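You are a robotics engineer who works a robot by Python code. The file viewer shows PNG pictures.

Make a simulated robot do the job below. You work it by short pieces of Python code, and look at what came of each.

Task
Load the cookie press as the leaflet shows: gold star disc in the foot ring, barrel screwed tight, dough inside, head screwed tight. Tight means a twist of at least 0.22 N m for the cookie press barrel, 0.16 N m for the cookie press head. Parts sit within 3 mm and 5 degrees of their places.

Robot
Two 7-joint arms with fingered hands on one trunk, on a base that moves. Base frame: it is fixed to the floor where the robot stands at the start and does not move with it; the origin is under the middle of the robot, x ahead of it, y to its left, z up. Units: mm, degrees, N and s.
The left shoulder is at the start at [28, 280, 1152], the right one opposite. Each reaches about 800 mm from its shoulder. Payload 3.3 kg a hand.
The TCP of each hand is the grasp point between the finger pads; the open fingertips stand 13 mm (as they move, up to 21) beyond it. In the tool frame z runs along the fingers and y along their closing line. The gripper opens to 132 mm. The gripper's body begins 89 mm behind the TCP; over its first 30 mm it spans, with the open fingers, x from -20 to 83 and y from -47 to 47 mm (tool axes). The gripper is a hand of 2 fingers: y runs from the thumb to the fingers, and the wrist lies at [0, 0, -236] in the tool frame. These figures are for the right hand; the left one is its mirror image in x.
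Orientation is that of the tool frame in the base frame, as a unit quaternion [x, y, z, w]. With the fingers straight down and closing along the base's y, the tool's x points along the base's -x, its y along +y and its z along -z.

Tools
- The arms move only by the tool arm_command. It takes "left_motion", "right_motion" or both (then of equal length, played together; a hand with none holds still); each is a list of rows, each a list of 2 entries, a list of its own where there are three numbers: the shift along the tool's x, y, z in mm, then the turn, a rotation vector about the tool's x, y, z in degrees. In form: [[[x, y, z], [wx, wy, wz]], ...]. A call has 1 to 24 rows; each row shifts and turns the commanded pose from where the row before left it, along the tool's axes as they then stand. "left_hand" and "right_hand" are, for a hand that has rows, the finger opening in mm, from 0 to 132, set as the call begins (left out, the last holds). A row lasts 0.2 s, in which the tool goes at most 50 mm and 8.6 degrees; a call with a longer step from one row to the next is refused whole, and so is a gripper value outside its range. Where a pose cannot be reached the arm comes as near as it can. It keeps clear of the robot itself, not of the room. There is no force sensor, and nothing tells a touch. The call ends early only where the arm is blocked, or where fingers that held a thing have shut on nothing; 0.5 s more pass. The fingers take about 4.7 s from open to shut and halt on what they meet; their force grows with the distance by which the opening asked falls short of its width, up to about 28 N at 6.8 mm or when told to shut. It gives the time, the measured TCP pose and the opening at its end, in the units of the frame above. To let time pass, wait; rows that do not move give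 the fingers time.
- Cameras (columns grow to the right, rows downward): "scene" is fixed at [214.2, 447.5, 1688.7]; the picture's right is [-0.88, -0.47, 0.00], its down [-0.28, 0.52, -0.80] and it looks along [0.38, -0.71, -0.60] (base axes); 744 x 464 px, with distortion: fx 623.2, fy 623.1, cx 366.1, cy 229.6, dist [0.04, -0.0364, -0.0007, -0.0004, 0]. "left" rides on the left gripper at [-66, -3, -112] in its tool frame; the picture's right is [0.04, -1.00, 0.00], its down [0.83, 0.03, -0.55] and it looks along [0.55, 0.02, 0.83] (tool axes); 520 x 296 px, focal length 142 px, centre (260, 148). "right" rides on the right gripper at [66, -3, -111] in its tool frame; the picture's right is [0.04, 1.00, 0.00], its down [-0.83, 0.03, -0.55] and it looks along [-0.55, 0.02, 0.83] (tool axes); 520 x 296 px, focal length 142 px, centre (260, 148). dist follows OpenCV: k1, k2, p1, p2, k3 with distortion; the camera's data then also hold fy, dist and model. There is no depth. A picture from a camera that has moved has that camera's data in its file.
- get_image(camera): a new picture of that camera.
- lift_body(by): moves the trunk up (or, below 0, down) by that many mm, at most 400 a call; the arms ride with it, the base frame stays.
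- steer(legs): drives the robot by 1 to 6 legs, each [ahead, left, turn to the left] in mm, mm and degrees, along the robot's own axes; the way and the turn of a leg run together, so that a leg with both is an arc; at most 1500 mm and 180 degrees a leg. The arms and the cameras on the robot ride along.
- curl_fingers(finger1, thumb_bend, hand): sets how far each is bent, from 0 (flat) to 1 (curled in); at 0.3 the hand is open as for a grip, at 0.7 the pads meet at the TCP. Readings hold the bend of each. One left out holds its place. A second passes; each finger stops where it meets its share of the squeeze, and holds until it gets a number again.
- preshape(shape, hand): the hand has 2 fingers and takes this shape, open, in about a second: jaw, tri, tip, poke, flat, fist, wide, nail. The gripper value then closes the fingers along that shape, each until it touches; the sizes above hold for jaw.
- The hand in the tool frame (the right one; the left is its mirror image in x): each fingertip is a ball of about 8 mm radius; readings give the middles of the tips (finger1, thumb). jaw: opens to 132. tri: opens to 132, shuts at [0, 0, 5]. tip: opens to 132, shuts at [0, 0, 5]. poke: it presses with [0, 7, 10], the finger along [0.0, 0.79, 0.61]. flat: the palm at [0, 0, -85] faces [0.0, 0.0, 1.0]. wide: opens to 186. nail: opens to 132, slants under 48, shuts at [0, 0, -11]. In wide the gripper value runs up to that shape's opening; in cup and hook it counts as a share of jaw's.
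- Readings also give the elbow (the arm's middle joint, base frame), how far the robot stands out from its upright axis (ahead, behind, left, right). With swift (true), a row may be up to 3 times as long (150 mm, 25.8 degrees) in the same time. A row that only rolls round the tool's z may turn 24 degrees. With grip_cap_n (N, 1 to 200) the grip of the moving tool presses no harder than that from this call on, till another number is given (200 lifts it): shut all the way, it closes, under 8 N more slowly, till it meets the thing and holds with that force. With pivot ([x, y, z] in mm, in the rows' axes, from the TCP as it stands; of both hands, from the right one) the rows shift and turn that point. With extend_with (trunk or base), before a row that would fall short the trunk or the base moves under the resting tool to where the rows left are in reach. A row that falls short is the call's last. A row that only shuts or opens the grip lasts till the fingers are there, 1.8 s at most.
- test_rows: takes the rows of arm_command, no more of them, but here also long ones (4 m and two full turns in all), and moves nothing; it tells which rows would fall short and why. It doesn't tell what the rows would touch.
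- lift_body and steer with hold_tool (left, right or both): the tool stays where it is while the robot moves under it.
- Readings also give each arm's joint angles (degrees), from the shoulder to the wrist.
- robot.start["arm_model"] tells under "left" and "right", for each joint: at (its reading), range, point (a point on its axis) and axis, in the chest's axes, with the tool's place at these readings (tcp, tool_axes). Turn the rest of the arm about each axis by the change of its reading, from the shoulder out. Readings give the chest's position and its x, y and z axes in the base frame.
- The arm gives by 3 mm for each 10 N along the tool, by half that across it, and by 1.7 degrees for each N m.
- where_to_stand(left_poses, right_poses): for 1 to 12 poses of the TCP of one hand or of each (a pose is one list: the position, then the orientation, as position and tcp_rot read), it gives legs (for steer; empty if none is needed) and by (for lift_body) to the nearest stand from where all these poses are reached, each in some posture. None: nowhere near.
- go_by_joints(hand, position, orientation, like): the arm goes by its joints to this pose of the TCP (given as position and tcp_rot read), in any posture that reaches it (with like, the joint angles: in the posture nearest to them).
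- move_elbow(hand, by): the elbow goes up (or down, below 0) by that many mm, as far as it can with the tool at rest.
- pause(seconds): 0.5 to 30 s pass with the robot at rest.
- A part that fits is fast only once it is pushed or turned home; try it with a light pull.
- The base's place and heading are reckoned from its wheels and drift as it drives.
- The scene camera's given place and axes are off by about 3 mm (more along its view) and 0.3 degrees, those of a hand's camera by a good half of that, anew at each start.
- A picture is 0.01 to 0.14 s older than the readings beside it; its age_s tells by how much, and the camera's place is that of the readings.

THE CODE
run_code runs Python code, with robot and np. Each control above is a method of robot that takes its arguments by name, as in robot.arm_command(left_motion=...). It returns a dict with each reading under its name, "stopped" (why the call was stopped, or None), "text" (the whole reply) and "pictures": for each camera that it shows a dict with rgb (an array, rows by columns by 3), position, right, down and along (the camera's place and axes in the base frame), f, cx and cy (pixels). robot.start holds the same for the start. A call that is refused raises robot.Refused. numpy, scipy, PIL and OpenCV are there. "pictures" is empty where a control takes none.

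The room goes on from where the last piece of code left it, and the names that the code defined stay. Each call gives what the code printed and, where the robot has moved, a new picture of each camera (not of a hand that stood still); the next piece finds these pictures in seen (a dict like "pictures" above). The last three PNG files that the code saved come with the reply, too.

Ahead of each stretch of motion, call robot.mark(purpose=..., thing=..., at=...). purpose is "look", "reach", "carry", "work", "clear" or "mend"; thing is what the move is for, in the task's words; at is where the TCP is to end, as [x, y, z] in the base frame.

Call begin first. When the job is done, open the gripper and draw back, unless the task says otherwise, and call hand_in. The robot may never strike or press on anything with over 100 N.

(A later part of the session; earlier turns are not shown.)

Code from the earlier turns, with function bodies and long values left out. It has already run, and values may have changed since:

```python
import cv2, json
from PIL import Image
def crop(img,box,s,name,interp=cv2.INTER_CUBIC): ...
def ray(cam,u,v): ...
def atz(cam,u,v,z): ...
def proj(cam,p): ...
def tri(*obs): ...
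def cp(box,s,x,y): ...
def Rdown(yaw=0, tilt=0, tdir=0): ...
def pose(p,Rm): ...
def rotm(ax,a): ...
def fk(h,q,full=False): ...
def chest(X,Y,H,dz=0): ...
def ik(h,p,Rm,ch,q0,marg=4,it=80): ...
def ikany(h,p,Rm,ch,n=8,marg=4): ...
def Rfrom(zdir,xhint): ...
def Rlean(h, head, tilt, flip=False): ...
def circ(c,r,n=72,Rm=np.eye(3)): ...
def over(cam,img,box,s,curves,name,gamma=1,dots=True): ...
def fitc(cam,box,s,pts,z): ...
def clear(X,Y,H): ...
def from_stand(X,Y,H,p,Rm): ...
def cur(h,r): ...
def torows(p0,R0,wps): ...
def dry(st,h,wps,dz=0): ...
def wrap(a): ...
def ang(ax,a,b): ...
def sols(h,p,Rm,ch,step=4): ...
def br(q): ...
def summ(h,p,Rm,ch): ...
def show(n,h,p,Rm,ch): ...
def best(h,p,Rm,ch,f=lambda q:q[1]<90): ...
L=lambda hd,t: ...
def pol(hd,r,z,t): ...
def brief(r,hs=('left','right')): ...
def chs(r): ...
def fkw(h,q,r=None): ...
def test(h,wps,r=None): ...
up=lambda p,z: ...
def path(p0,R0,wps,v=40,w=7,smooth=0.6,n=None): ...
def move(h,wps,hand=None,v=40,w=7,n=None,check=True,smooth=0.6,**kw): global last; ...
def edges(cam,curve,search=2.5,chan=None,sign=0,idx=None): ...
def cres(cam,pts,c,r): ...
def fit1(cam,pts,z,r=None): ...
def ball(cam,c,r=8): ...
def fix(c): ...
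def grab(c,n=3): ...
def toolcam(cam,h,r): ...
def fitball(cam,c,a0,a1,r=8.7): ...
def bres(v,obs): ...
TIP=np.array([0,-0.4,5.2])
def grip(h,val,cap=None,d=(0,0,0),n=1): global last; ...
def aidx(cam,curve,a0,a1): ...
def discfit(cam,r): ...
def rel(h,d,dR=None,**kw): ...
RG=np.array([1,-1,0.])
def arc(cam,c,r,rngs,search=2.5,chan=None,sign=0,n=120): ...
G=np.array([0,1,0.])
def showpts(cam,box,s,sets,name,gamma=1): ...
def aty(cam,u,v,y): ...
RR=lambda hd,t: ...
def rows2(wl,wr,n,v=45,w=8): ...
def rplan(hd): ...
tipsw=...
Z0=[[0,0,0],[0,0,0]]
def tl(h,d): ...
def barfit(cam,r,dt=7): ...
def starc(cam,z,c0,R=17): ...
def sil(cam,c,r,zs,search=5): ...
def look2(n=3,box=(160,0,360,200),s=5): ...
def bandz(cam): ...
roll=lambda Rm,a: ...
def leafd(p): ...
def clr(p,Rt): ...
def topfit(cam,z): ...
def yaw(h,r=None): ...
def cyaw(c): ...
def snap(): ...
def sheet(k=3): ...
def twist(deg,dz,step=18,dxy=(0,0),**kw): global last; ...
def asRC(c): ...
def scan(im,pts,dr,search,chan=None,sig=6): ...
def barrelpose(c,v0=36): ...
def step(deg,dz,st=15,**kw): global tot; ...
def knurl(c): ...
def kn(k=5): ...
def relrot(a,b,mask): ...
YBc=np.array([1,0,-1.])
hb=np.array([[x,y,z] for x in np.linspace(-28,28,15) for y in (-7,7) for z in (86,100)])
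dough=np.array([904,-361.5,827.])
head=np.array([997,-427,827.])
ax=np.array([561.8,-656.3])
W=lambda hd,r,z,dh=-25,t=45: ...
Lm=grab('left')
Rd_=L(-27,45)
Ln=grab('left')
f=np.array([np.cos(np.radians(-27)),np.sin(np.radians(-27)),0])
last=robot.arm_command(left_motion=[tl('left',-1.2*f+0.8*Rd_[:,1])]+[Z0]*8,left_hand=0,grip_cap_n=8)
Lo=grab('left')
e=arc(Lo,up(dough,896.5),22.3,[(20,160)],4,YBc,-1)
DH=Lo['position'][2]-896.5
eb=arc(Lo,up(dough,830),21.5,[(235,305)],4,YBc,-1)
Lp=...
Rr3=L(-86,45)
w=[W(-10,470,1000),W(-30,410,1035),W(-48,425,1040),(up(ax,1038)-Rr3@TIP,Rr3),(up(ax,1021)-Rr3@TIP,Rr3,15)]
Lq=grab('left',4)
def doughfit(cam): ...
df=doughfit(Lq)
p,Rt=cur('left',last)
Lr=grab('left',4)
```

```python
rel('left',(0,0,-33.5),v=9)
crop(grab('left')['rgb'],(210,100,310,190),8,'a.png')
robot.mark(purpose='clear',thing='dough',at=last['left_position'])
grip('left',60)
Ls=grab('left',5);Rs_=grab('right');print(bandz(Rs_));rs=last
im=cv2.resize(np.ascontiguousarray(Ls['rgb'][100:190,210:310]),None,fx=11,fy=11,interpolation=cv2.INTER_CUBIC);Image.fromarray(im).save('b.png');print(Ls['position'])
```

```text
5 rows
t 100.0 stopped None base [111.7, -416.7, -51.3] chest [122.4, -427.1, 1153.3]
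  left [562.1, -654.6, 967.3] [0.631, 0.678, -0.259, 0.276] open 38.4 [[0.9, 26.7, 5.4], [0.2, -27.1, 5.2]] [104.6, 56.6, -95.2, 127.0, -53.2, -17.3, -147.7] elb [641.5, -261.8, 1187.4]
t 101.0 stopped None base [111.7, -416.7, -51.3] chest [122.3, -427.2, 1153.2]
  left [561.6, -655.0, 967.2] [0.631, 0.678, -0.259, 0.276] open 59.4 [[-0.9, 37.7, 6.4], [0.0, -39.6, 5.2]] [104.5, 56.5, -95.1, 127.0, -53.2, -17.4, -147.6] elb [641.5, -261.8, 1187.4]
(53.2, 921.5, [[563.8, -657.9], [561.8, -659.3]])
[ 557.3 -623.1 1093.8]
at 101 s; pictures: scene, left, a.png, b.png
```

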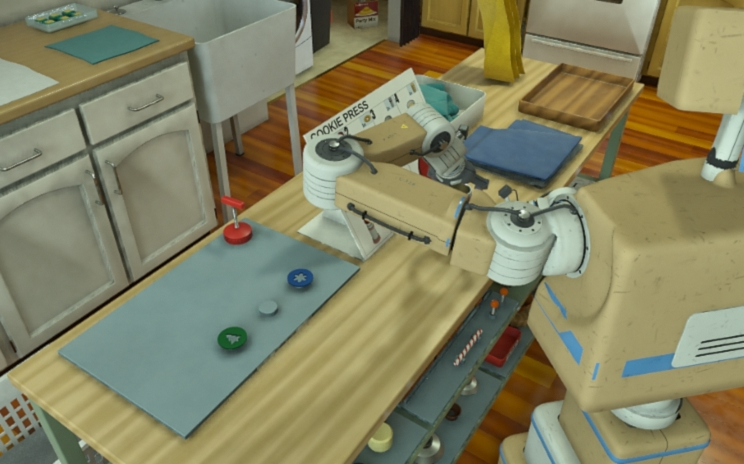

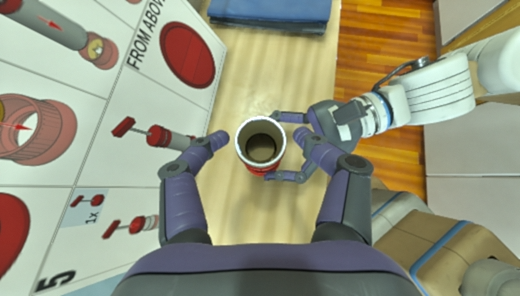

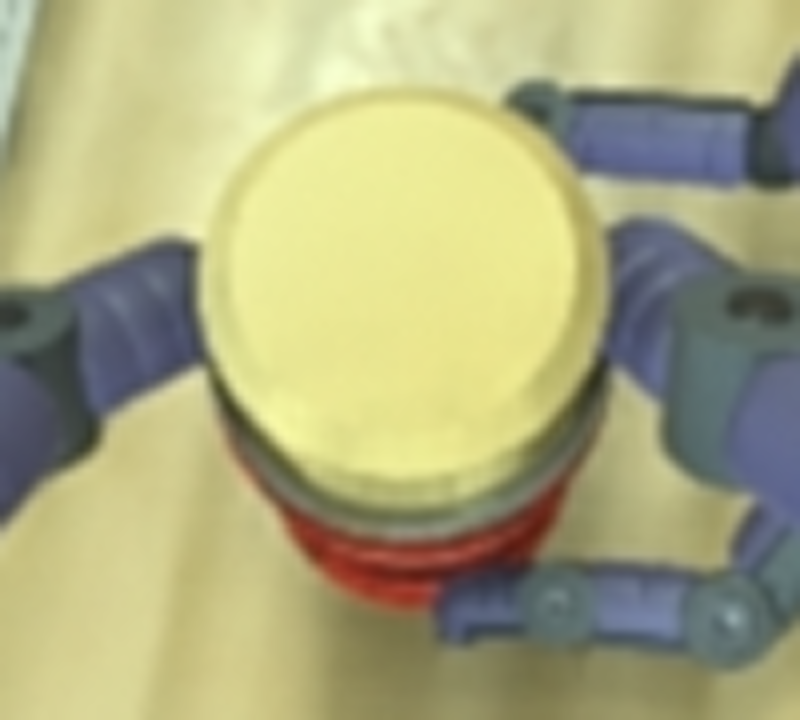

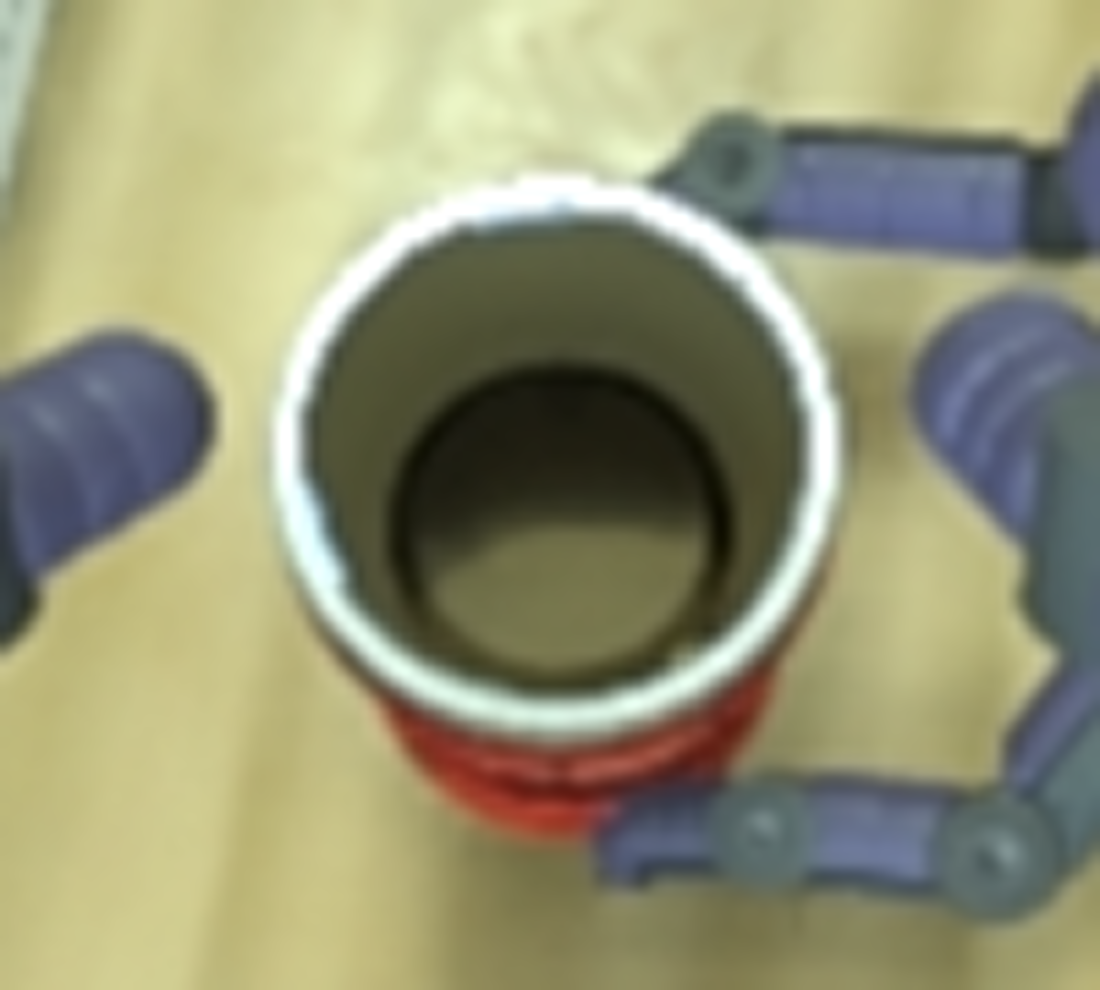

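```python
for z in (949,951):print(topfit(Ls,z))
print('dough flat held',fitc(Lq,(210,100),11,[(315,360),(555,140),(793,360),(400,185),(715,190),(740,510)],Lq['position'][2]-DH+3)[0])
for z in (902,906):print('now',fitc(Ls,(210,100),11,[(412,540),(712,540),(560,670),(460,630),(665,630)],z)[0])
for cam in (Lm,Ln,Lp):
    e=arc(cam,up(head,844),31,[(-10,40),(140,190)],3,RG,-1);e2=arc(cam,head,31,[(225,315)],3,RG,-1);print(fit1(cam,e,844),fit1(cam,e2,827))
head[:2]=[997.8,-425.5]
p,Rt=cur('left',last)
for t in (45,52):
  for h0,dh in ((-25,-15),(-30,-20),(-32,-25)):
    W2=lambda hd,r,z:(pol(hd,r,z,t)[0],L(hd+dh,t))
    w=[(up(p,1000),Rt),W2(-30,430,1000),W2(-10,500,960),(up(head,890)+[-25,13,0],L(h0,t)),(up(head,843),L(h0,t)),(up(head,890),L(h0,t)),W2(-10,500,950),W2(-30,420,985),(up(ax,985),L(-86,t)),(up(ax,955),L(-86,t)),(up(ax,1070),L(-86,30)),(up(ax,1075),L(-86,0)),(up(ax,1035),L(-86,0))]
    print(t,h0,dh,test('left',w)[:150],min(clr(*x)[0] for x in path(p,Rt,w[:5],20)))
```

```text
(array([ 562.26, -658.83,   24.16]), 0.29, 120)
(array([ 562.19, -658.34,   23.82]), 0.28, 120)
dough flat held [ 564.  -657.7   18.8]
now [ 562.5 -661.2   19. ]
now [ 562.4 -660.4   18.6]
(array([ 997.36, -425.36,   31.92]), 0.13, 36) (array([ 997.64, -424.68,   30.3 ]), 0.2, 28)
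(array([ 997.99, -425.48,   31.88]), 0.14, 38) (array([ 999.09, -425.97,   32.21]), 0.12, 27)
(array([ 997.07, -426.23,   31.65]), 0.15, 37) (array([ 998.87, -426.64,   32.31]), 0.24, 27)
45 -25 -15 every row is in reach 35
45 -30 -20 every row is in reach 38
45 -32 -25 every row is in reach 37
52 -25 -15 every row is in reach 35
52 -30 -20 every row is in reach 38
52 -32 -25 every row is in reach 37
at 101 s; pictures: scene
```

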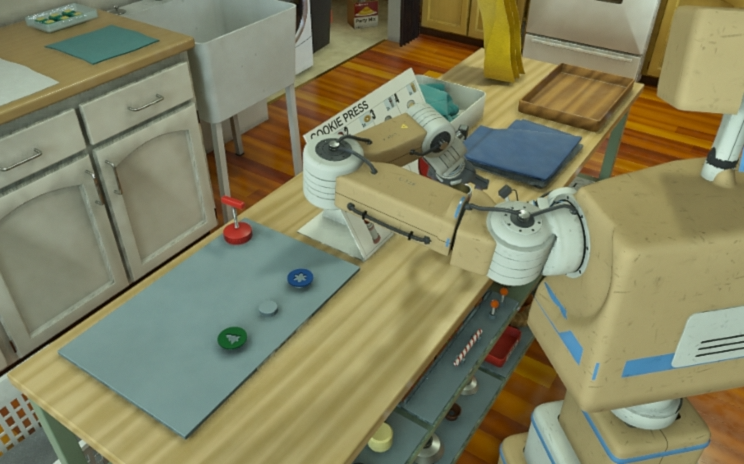

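```python
ax=np.array([562.2,-657.3]);Rhd=L(-27,52)
W=lambda hd,r,z,dh=-18,t=52:(pol(hd,r,z,t)[0],L(hd+dh,t))
phd=up(head,839.5)-Rhd@TIP
w=[(p+[5,15,30],Rt,25),W(-30,420,1000),W(-8,500,960),(phd-Rhd[:,2]*40+[0,0,12],Rhd)]
print([clr(*x) for x in path(p,Rt,w)])
robot.mark(purpose='reach',thing='cookie press head',at=phd.round().tolist())
move('left',w,hand=88)
Lt=grab('left')
def capfit(cam,c,z):
    e=arc(cam,up(c,z),31.7,[(-10,50),(130,190)],4,RG,-1);e2=arc(cam,up(c,z-17),31.5,[(220,320)],4,RG,-1);return fit1(cam,e,z),fit1(cam,e2,z-17),fit1(cam,e2,z-17,31.3)[0]
print(capfit(Lt,head,844))
_=over(Lt,Lt['rgb'],(170,0,350,190),6,[circ(head,31.3),circ(up(head,844),31.7),head+hb],'a.png')
```

```text
[(126, 11), (126, 22), (113, 27), (95, 41), (77, 70), (60, 104), (49, 138), (59, 172), (50, 207), (47, 243), (67, 280), (88, 311), (96, 328), (94, 335), (98, 345), (115, 358), (127, 365)]
17 rows
t 105.5 stopped None base [111.7, -416.7, -51.3] chest [124.2, -425.3, 1150.9]
  left [968.2, -411.1, 880.1] [0.207, 0.873, -0.103, 0.429] open 87.3 [[0.1, 52.1, 5.6], [-0.3, -53.5, 5.3]] [98.5, 77.2, -119.4, 78.4, -19.3, -16.7, -158.6] elb [624.0, -156.2, 1149.1]
((array([ 997.89, -424.44,   32.04]), 0.34, 42), (array([ 994.72, -420.47,   26.28]), 0.76, 31), array([ 999.68, -423.06,   25.  ]))
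at 106 s; pictures: scene, left, a.png
```

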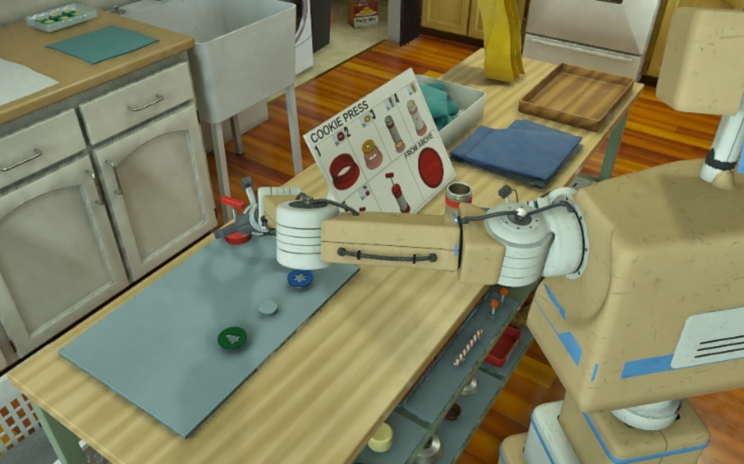

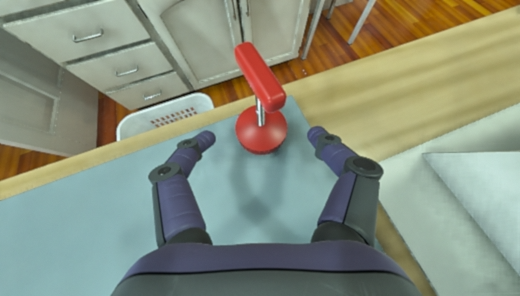

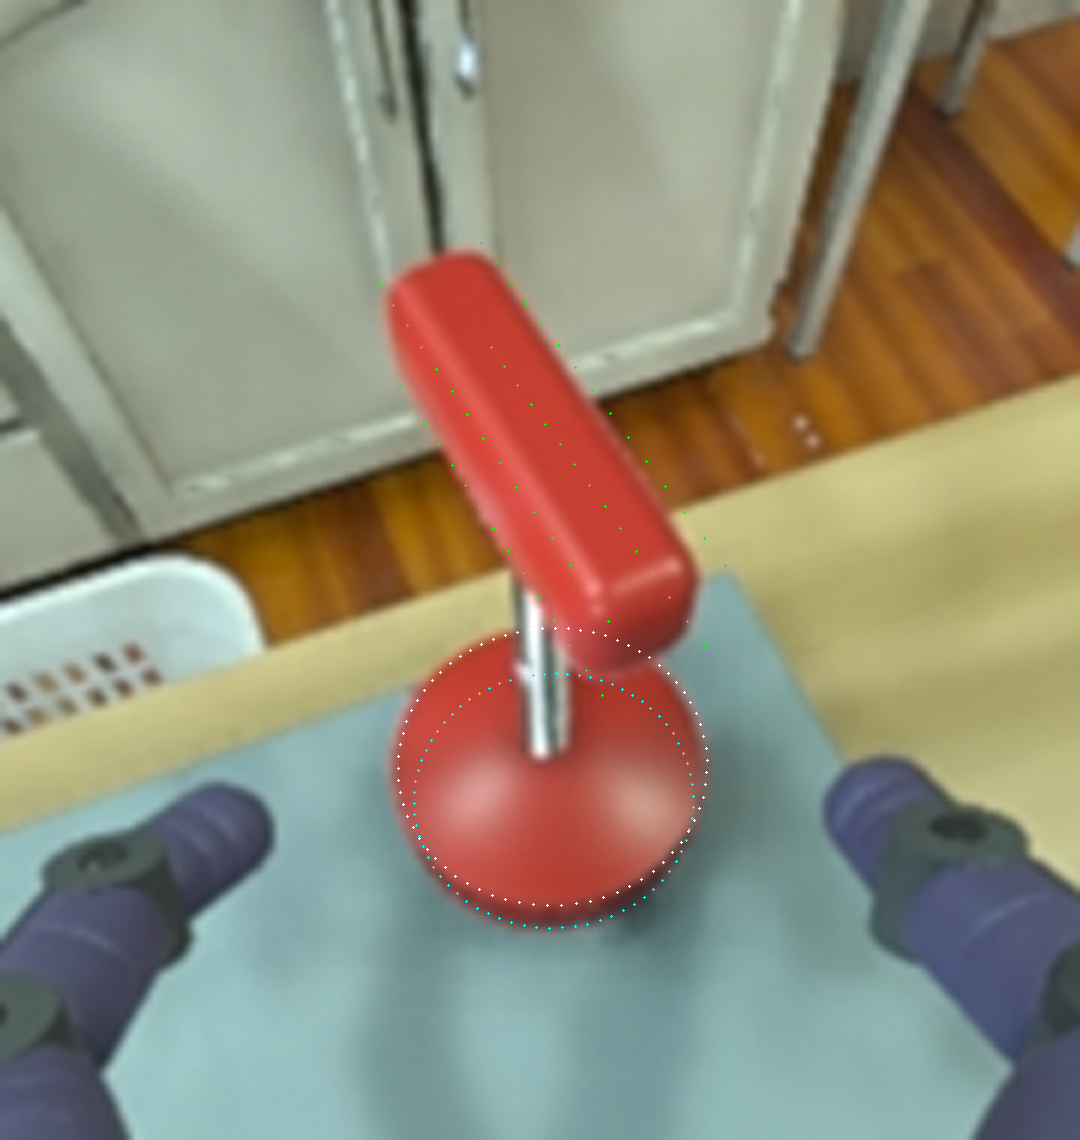

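```python
head[:2]=np.array([997.9,-424.8])+Rhd[:2,1]*0.8
phd=up(head,838.5)-Rhd@TIP
move('left',[(phd+[0,0,10]-Rhd[:,2]*4,Rhd),(phd,Rhd,7)],v=14,hand=80)
Lu=grab('left');print(capfit(Lu,head,844),np.mean(tipsw('left'),0),toolcam(Lu,'left',last)['position'])
c=capfit(Lu,head,844)[0][0]
_=over(Lu,Lu['rgb'],(170,0,350,190),6,[circ(up(c,827),31.3),circ(up(c,844),31.7),circ(up(c,838.5),1),np.linspace(*tipsw('left'),31)],'a.png')
crop(grab('scene')['rgb'],(195,170,295,270),10,'b.png')
```

```text
6 rows
t 107.0 stopped None base [111.7, -416.7, -51.3] chest [123.9, -425.4, 1151.0]
  left [995.3, -421.4, 842.4] [0.213, 0.873, -0.103, 0.427] open 80.6 [[0.0, 48.1, 4.4], [0.2, -48.3, 4.8]] [89.0, 68.0, -120.3, 63.2, -11.6, -9.4, -155.4] elb [636.0, -202.4, 1130.1]
((array([ 996.81, -426.08,   32.4 ]), 1.77, 39), (array([1005.41, -430.24,   38.31]), 0.21, 31), array([ 999.1 , -426.19,   25.  ])) [ 998.42580155 -423.12370686  839.49514212] [ -65.56042525   -3.28360275 -111.7947163 ]
at 107 s; pictures: scene, left, a.png, b.png
```

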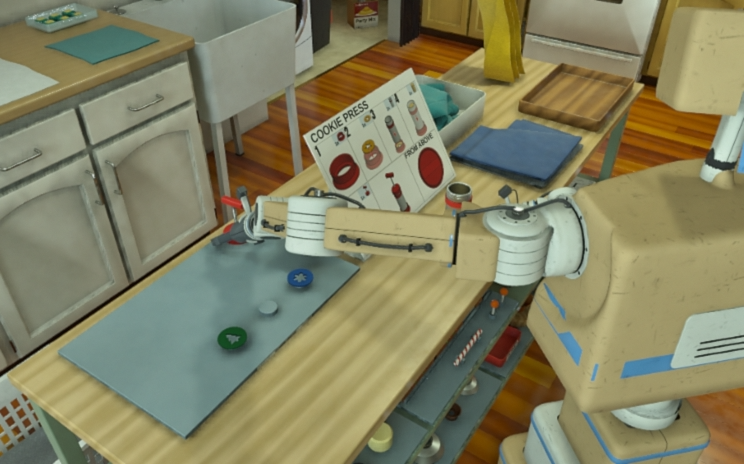

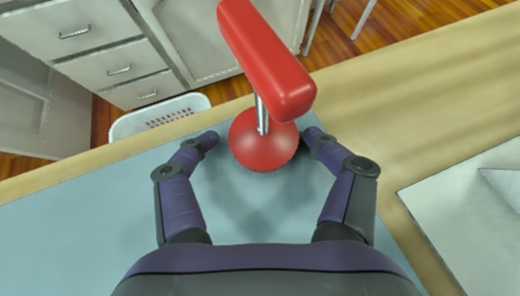

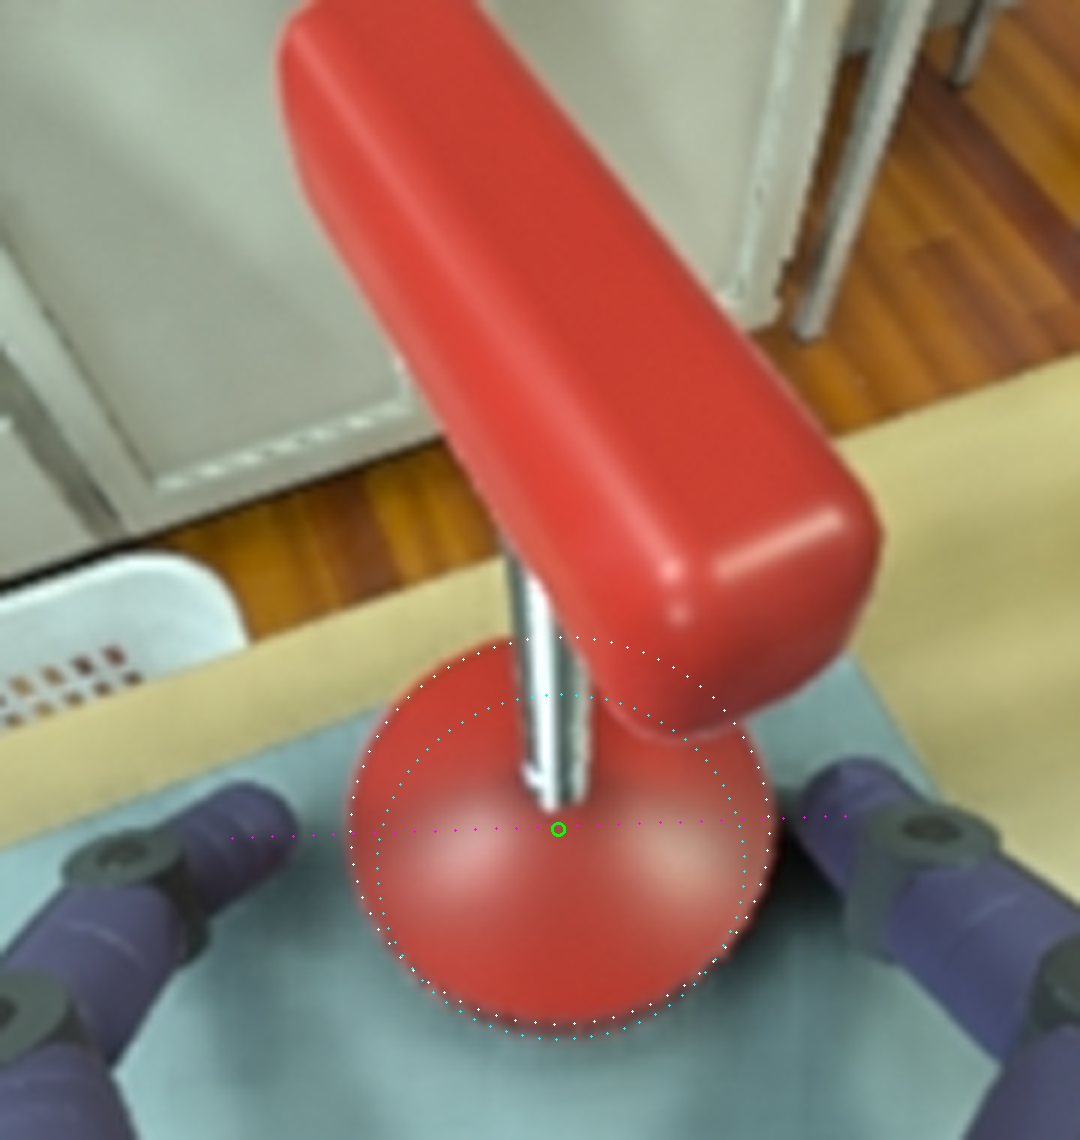

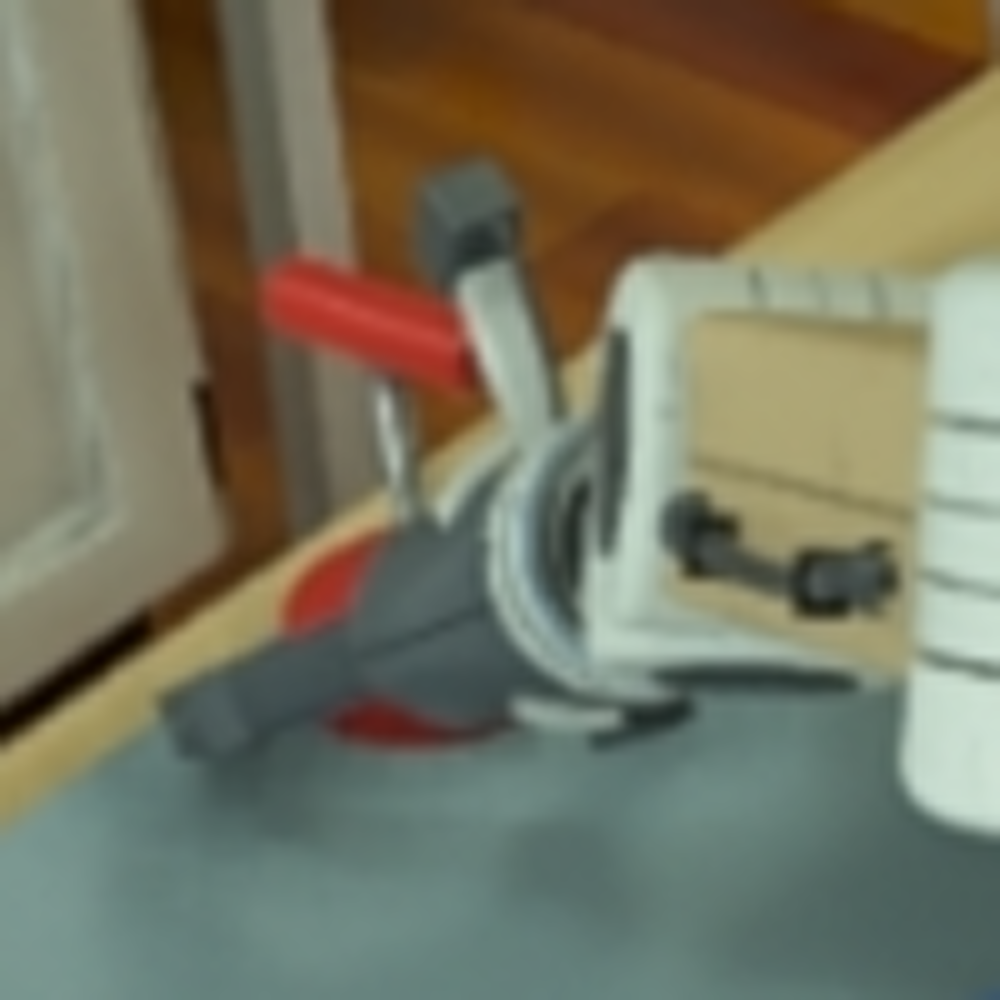

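```python
last=robot.arm_command(left_motion=[tl('left',-0.5*f-1.7*Rhd[:,1]+[0,0,-1])]+[Z0]*8,left_hand=0,grip_cap_n=20);brief(last,('left',))
Lv=grab('left');rv=last
robot.mark(purpose='carry',thing='cookie press head',at=[562,-653,958])
rel('left',(0,0,22),v=8)
Lw=grab('left')
def pair(a,b,box,s,name):
    x0,y0,x1,y1=box;Image.fromarray(np.hstack([cv2.resize(np.ascontiguousarray(c['rgb'][y0:y1,x0:x1]),None,fx=s,fy=s,interpolation=cv2.INTER_CUBIC) for c in (a,b)])).save(name)
pair(Lv,Lw,(190,0,340,190),4,'a.png');print(Lv['position'],Lw['position'])
```

```text
t 108.8 stopped None base [111.7, -416.7, -51.3] chest [123.3, -426.1, 1151.5]
  left [993.1, -423.3, 841.3] [0.211, 0.872, -0.104, 0.428] open 56.6 [[0.6, 32.8, 4.1], [0.1, -39.0, 4.5]] [88.8, 67.9, -120.3, 63.4, -11.3, -9.6, -155.2] elb [636.0, -202.4, 1130.1]
4 rows
t 110.1 stopped None base [111.7, -416.7, -51.3] chest [124.2, -425.1, 1151.4]
  left [993.6, -422.6, 862.7] [0.213, 0.873, -0.103, 0.427] open 56.4 [[0.6, 32.8, 4.1], [0.1, -39.0, 4.5]] [92.9, 69.8, -119.5, 66.1, -15.6, -10.3, -156.8] elb [636.5, -195.2, 1139.5]
[ 949.  -401.2  963.7] [ 949.8 -403.7  983.6]
at 110 s; pictures: scene, left, a.png
```

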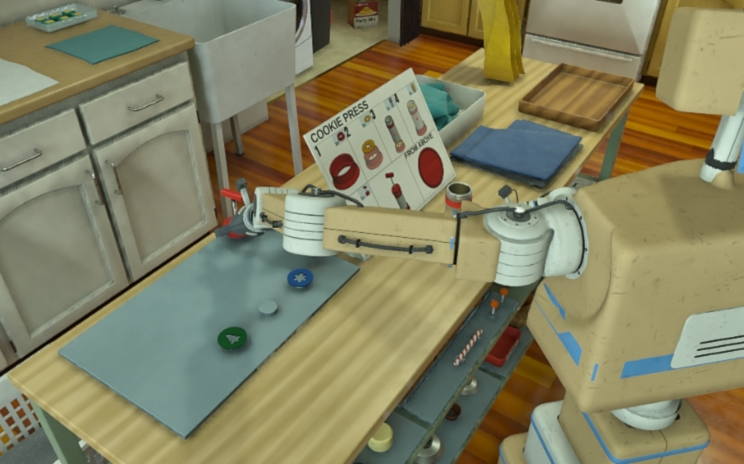

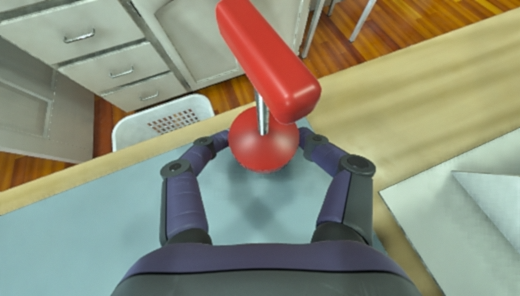

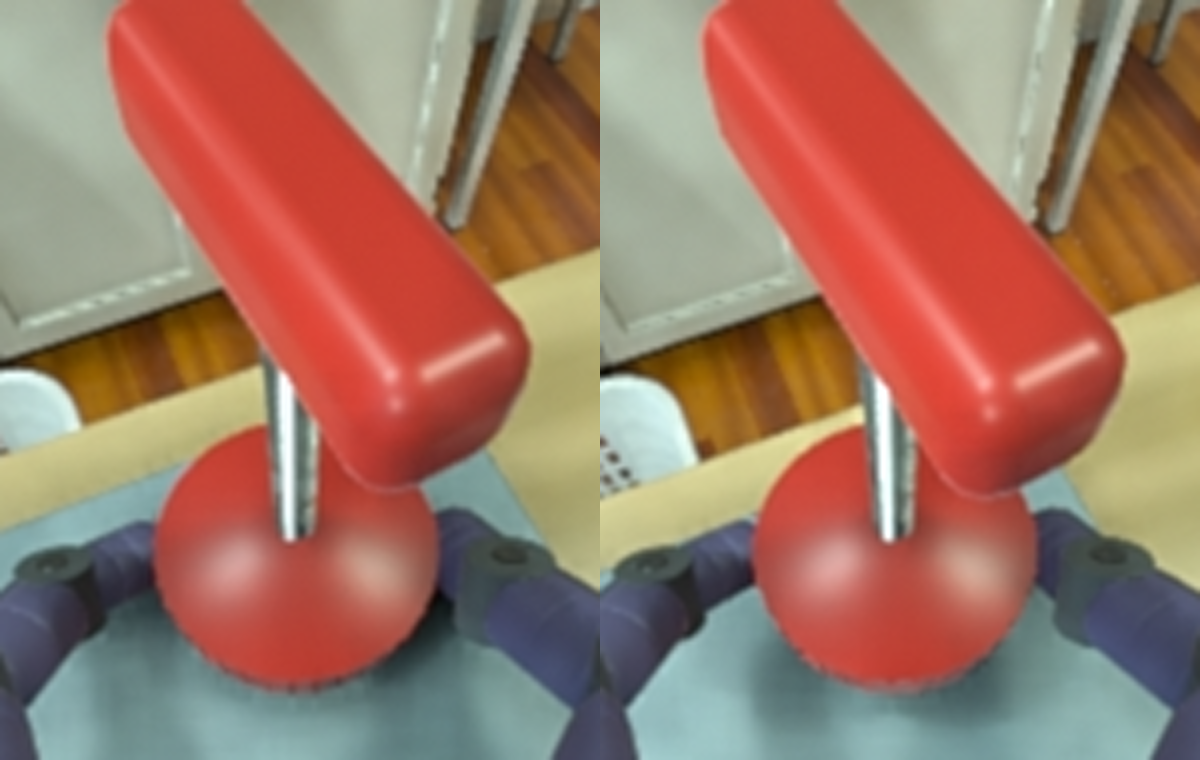

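```python
Rr4=L(-86,52);TIPH=np.array([0,-2.6,4.8]);p,Rt=cur('left',last)
w=[(p+[-45,40,45],Rt),W(-7,500,955),W(-30,415,990),W(-48,430,995),(up(ax,990)-Rr4@TIPH,Rr4),(up(ax,972)-Rr4@TIPH,Rr4,15)]
print([clr(*x) for x in path(p,Rt,w)])
print(test('left',[x[:2] for x in w]+[(up(ax,955),Rr4),(up(ax,1000)+[0,70,0],Rr4),(up(ax,1070),L(-86,30)),(up(ax,1075),L(-86,0)),(up(ax,1035),L(-86,0))]))
move('left',w,v=36,w=6)
Lx=grab('left',4)
pair(Lv,Lx,(190,0,340,190),4,'a.png')
CH=Lv['position'][2]-844
def capc(cam):
    z=cam['position'][2]-CH;c=np.mean(tipsw('left'),0);e=arc(cam,up(c,z),31.7,[(-25,22),(110,215)],3,RG,-1);return fit1(cam,e,z),z
cf=capc(Lx);print(cf)
_=over(Lx,Lx['rgb'],(210,100,320,205),10,[circ(up(cf[0][0],cf[1]),31.7),circ(up(ax,950.5),26.3),circ(up(ax,921.7),29),circ(up(ax,824),36)],'b.png')
```

```text
[(140, 377), (121, 368), (108, 357), (103, 346), (105, 336), (97, 320), (77, 289), (54, 253), (48, 217), (63, 181), (50, 147), (50, 114), (63, 79), (78, 47), (93, 25), (110, 22), (124, 19), (126, 13), (123, 9)]
every row is in reach
21 rows
t 115.3 stopped None base [111.7, -416.7, -51.3] chest [124.4, -426.7, 1151.3]
  left [563.7, -649.8, 975.0] [0.613, 0.657, -0.303, 0.318] open 56.3 [[0.6, 32.8, 4.1], [0.1, -39.0, 4.5]] [103.3, 63.0, -98.4, 131.1, -42.1, -22.0, -154.3] elb [640.4, -230.2, 1181.0]
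((array([ 560.45, -655.82,   32.35]), 0.24, 52), np.float64(976.8999999999999))
at 115 s; pictures: scene, left, a.png, b.png
```

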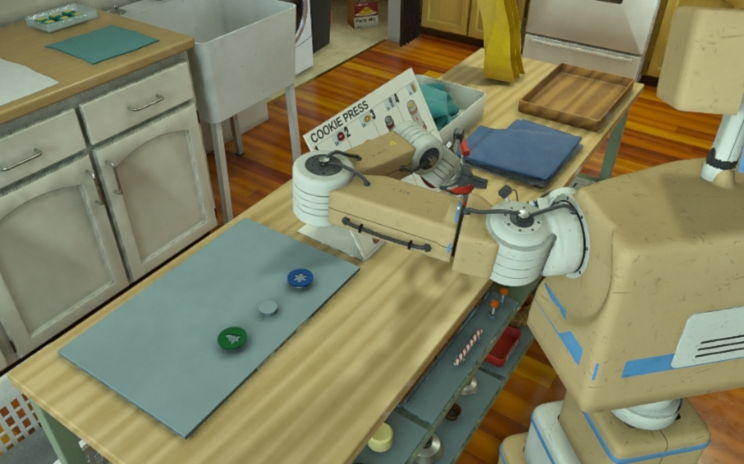

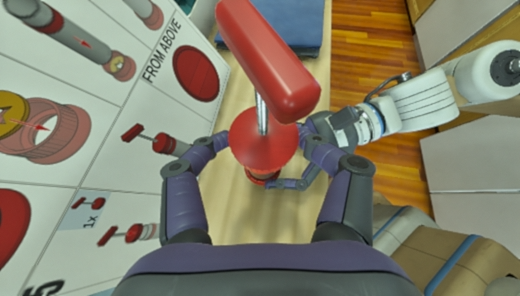

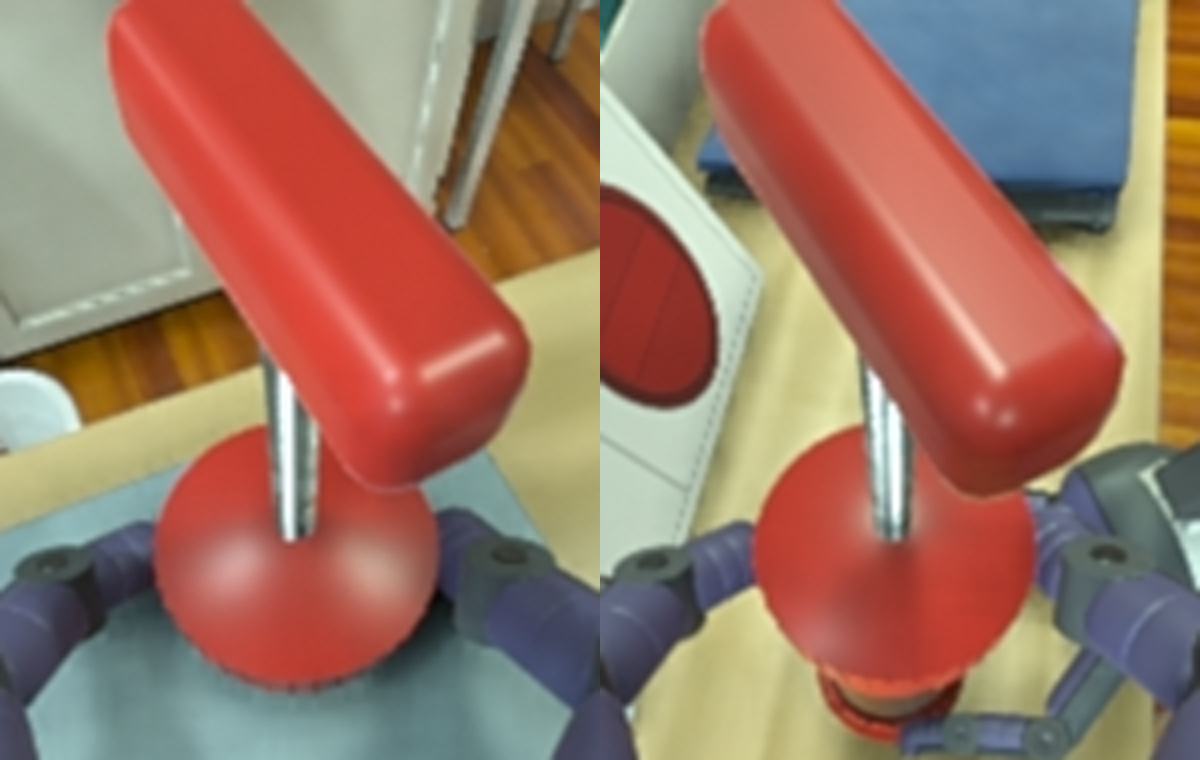

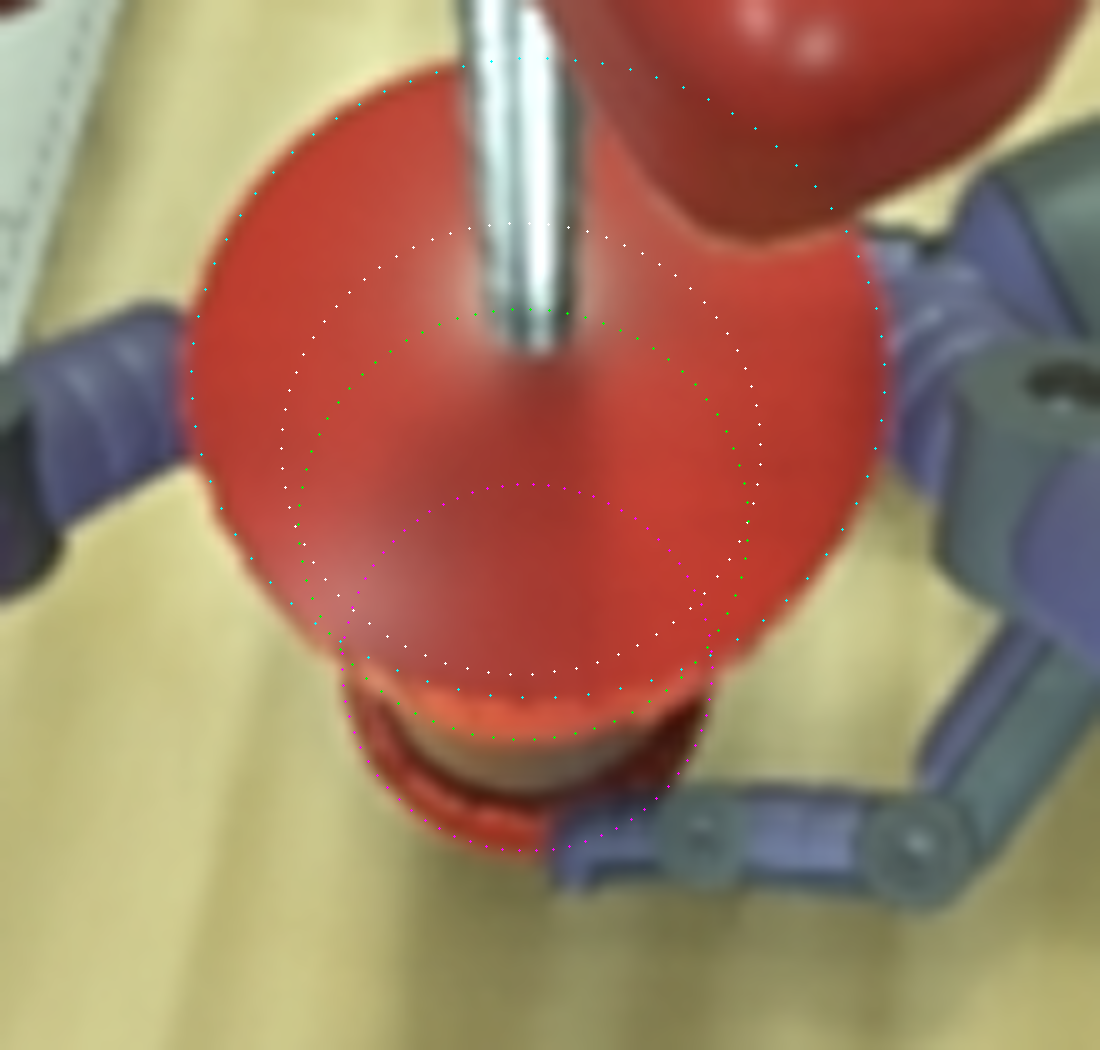

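```python
for nm,cam in (('Ls',Ls),('Lx',Lx)):
    e=arc(cam,up(ax,824),35.8,[(200,270)],2.5,RG,-1);e2=arc(cam,up(ax,824),35.8,[(320,340)],2.5,G,1);print(nm,'foot',fit1(cam,np.vstack([e,e2]),824,35.9))
e=arc(Lx,up(ax,921.7),29,[(240,300)],2.5,RG,-1);print('band',fit1(Lx,e,921.7,28.8))
print('cap in Lv',fit1(Lv,arc(Lv,up(head,844),31.7,[(-25,22),(110,215)],3,RG,-1),844))
ee=[(c,arc(c,up((997.7,-425.3),844),31.8,r,3,RG,-1)) for c,r in ((Lm,[(-10,70),(110,190)]),(Ln,[(-10,70),(110,190)]),(Lt,[(-10,40),(110,190)]),(Lu,[(-20,20),(110,200)]))]
for z in (844,846,848):print(z,[fit1(c,e,z)[0].tolist() for c,e in ee])
crop(grab('scene')['rgb'],(430,120,520,215),11,'b.png')
```

```text
Ls foot (array([ 562.44, -657.32,   25.  ]), 0.46, 29)
Lx foot (array([ 562.07, -656.85,   25.  ]), 0.27, 29)
band (array([ 561.55, -656.7 ,   25.  ]), 0.14, 19)
cap in Lv (array([ 995.26, -426.07,   32.33]), 0.09, 36)
844 [[997.54, -425.53, 31.91], [998.09, -425.59, 31.88], [997.99, -424.51, 32.02], [997.1, -426.44, 32.44]]
846 [[996.44, -424.78, 31.63], [996.61, -424.63, 31.51], [997.05, -424.06, 31.61], [996.33, -426.04, 31.89]]
848 [[995.35, -424.03, 31.34], [995.12, -423.68, 31.15], [996.11, -423.6, 31.2], [995.55, -425.64, 31.35]]
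at 115 s; pictures: b.png
```

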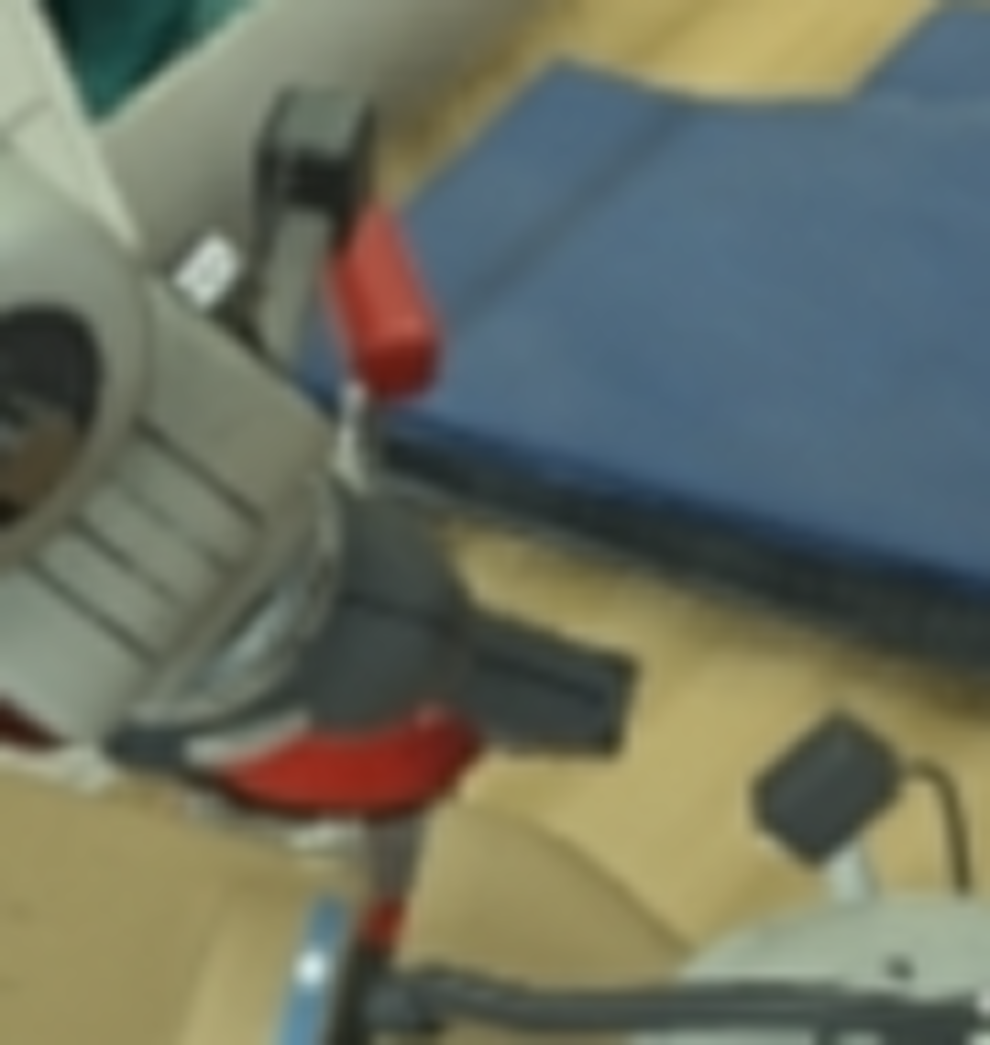

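```python
CH=Lv['position'][2]-847.5
p,Rt=cur('left',last)
move('left',[(p+[1.5,-2.7,-4],Rt),(p+[1.5,-2.7,-15],Rt,3)],v=4,smooth=0)
def headstate():
    c=grab('left',4);cf=capc(c)
    e=arc(c,up(ax,824),35.8,[(200,270)],2.5,RG,-1);e2=arc(c,up(ax,824),35.8,[(320,340)],2.5,G,1)
    print('cap',cf,'foot',fit1(c,np.vstack([e,e2]),824,35.9)[0],'band',fit1(c,arc(c,up(ax,921.7),29,[(240,300)],2.5,RG,-1),921.7,28.8)[0],bandz(grab('right')))
    pair(Lx,c,(190,0,340,200),4,'a.png');crop(grab('scene')['rgb'],(430,130,520,225),11,'b.png');return c
Ly=headstate()
```

```text
6 rows
t 116.7 stopped None base [111.7, -416.7, -51.3] chest [124.5, -426.7, 1151.3]
  left [563.9, -653.9, 959.9] [0.612, 0.658, -0.302, 0.318] open 56.3 [[0.6, 32.8, 4.1], [0.1, -39.0, 4.5]] [100.2, 62.8, -99.1, 129.8, -39.1, -23.5, -157.6] elb [639.7, -233.3, 1169.1]
cap ((array([ 563.22, -657.52,   31.49]), 0.2, 51), np.float64(965.7)) foot [ 563.14 -657.19   25.  ] band [ 563.35 -657.11   25.  ] (53.3, 921.55, [[564.0, -657.7], [561.8, -659.3]])
at 117 s; pictures: scene, left, a.png, b.png
```

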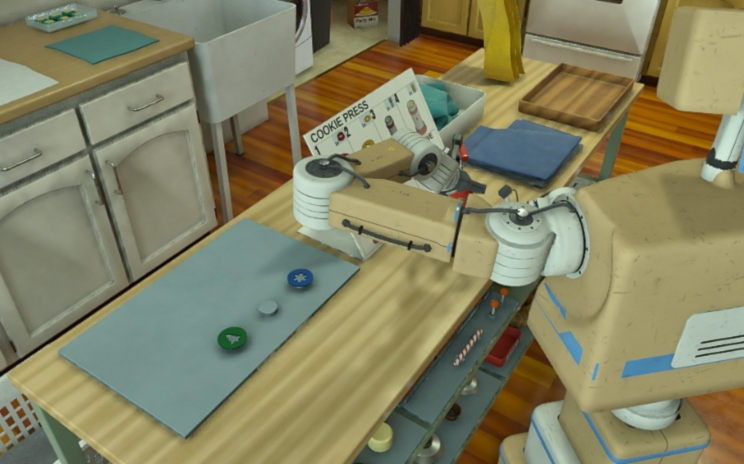

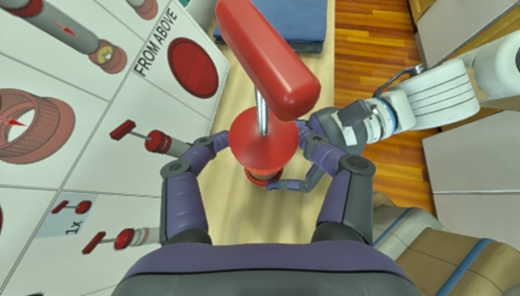

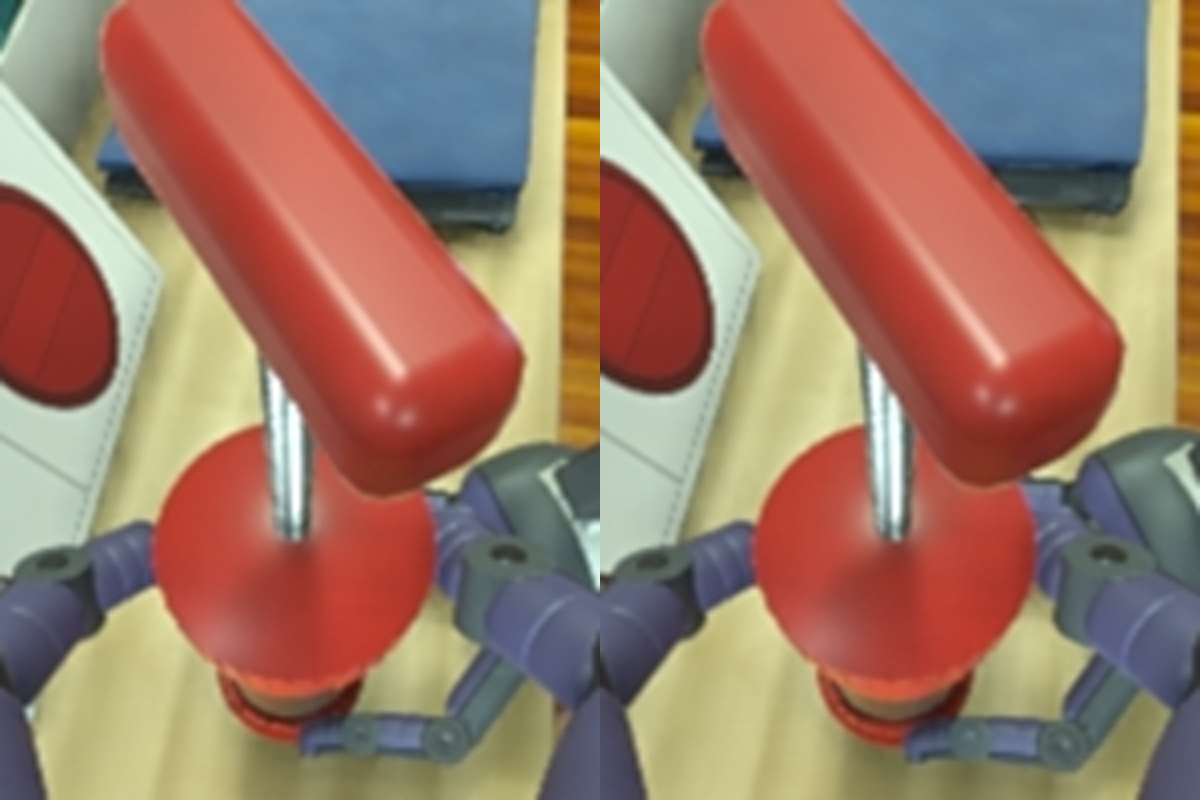

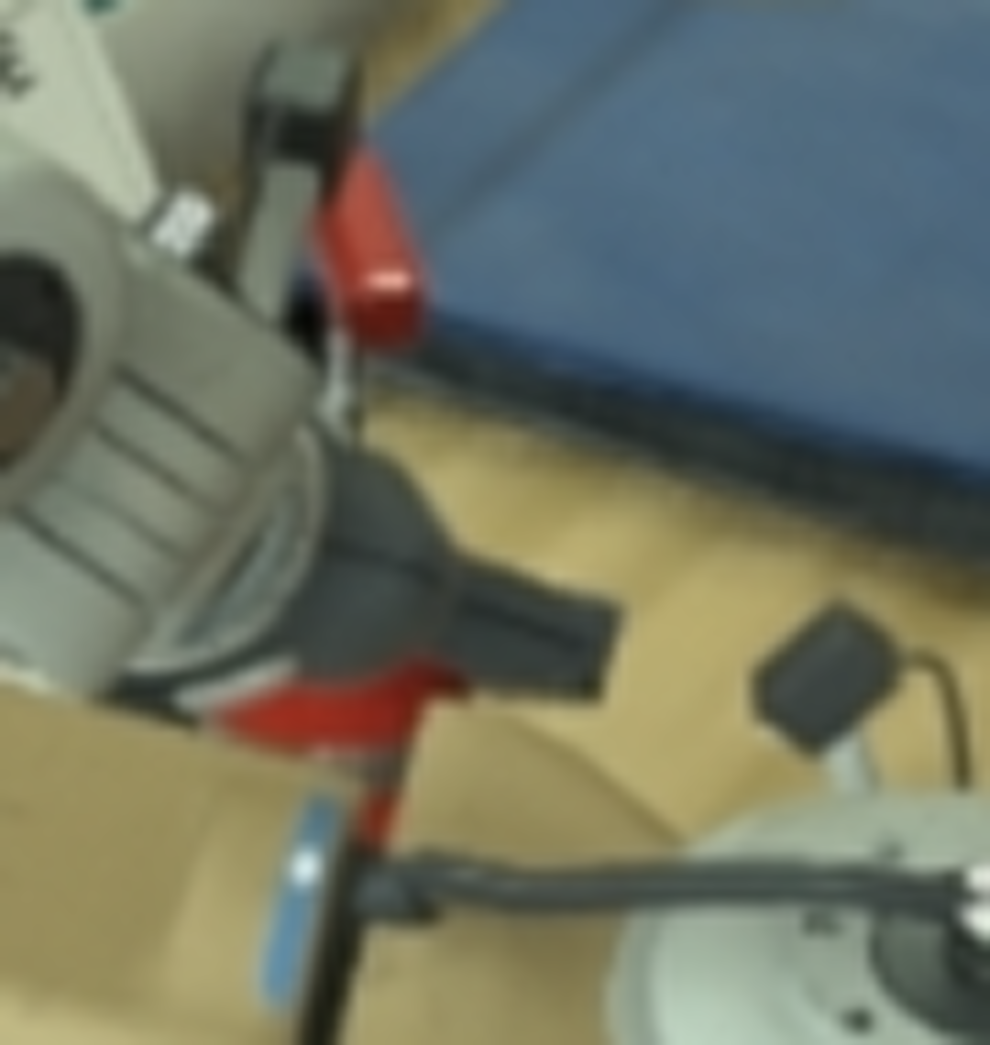

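```python
rel('left',(0,0,-3),v=1.5)
Lz=headstate()
```

```text
2 rows
t 117.3 stopped None base [111.7, -416.7, -51.3] chest [124.4, -426.7, 1151.4]
  left [564.1, -654.8, 959.1] [0.612, 0.658, -0.301, 0.318] open 56.5 [[0.6, 32.8, 4.1], [0.1, -39.0, 4.5]] [99.7, 62.7, -99.2, 129.8, -38.6, -23.9, -158.1] elb [639.0, -232.6, 1170.5]
cap ((array([ 561.85, -658.87,   31.46]), 0.23, 52), np.float64(963.0)) foot [ 561.83 -657.76   25.  ] band [ 561.87 -657.92   25.  ] (53.3, 921.56, [[563.9, -657.8], [561.8, -659.3]])
at 117 s; pictures: scene, a.png, b.png
```

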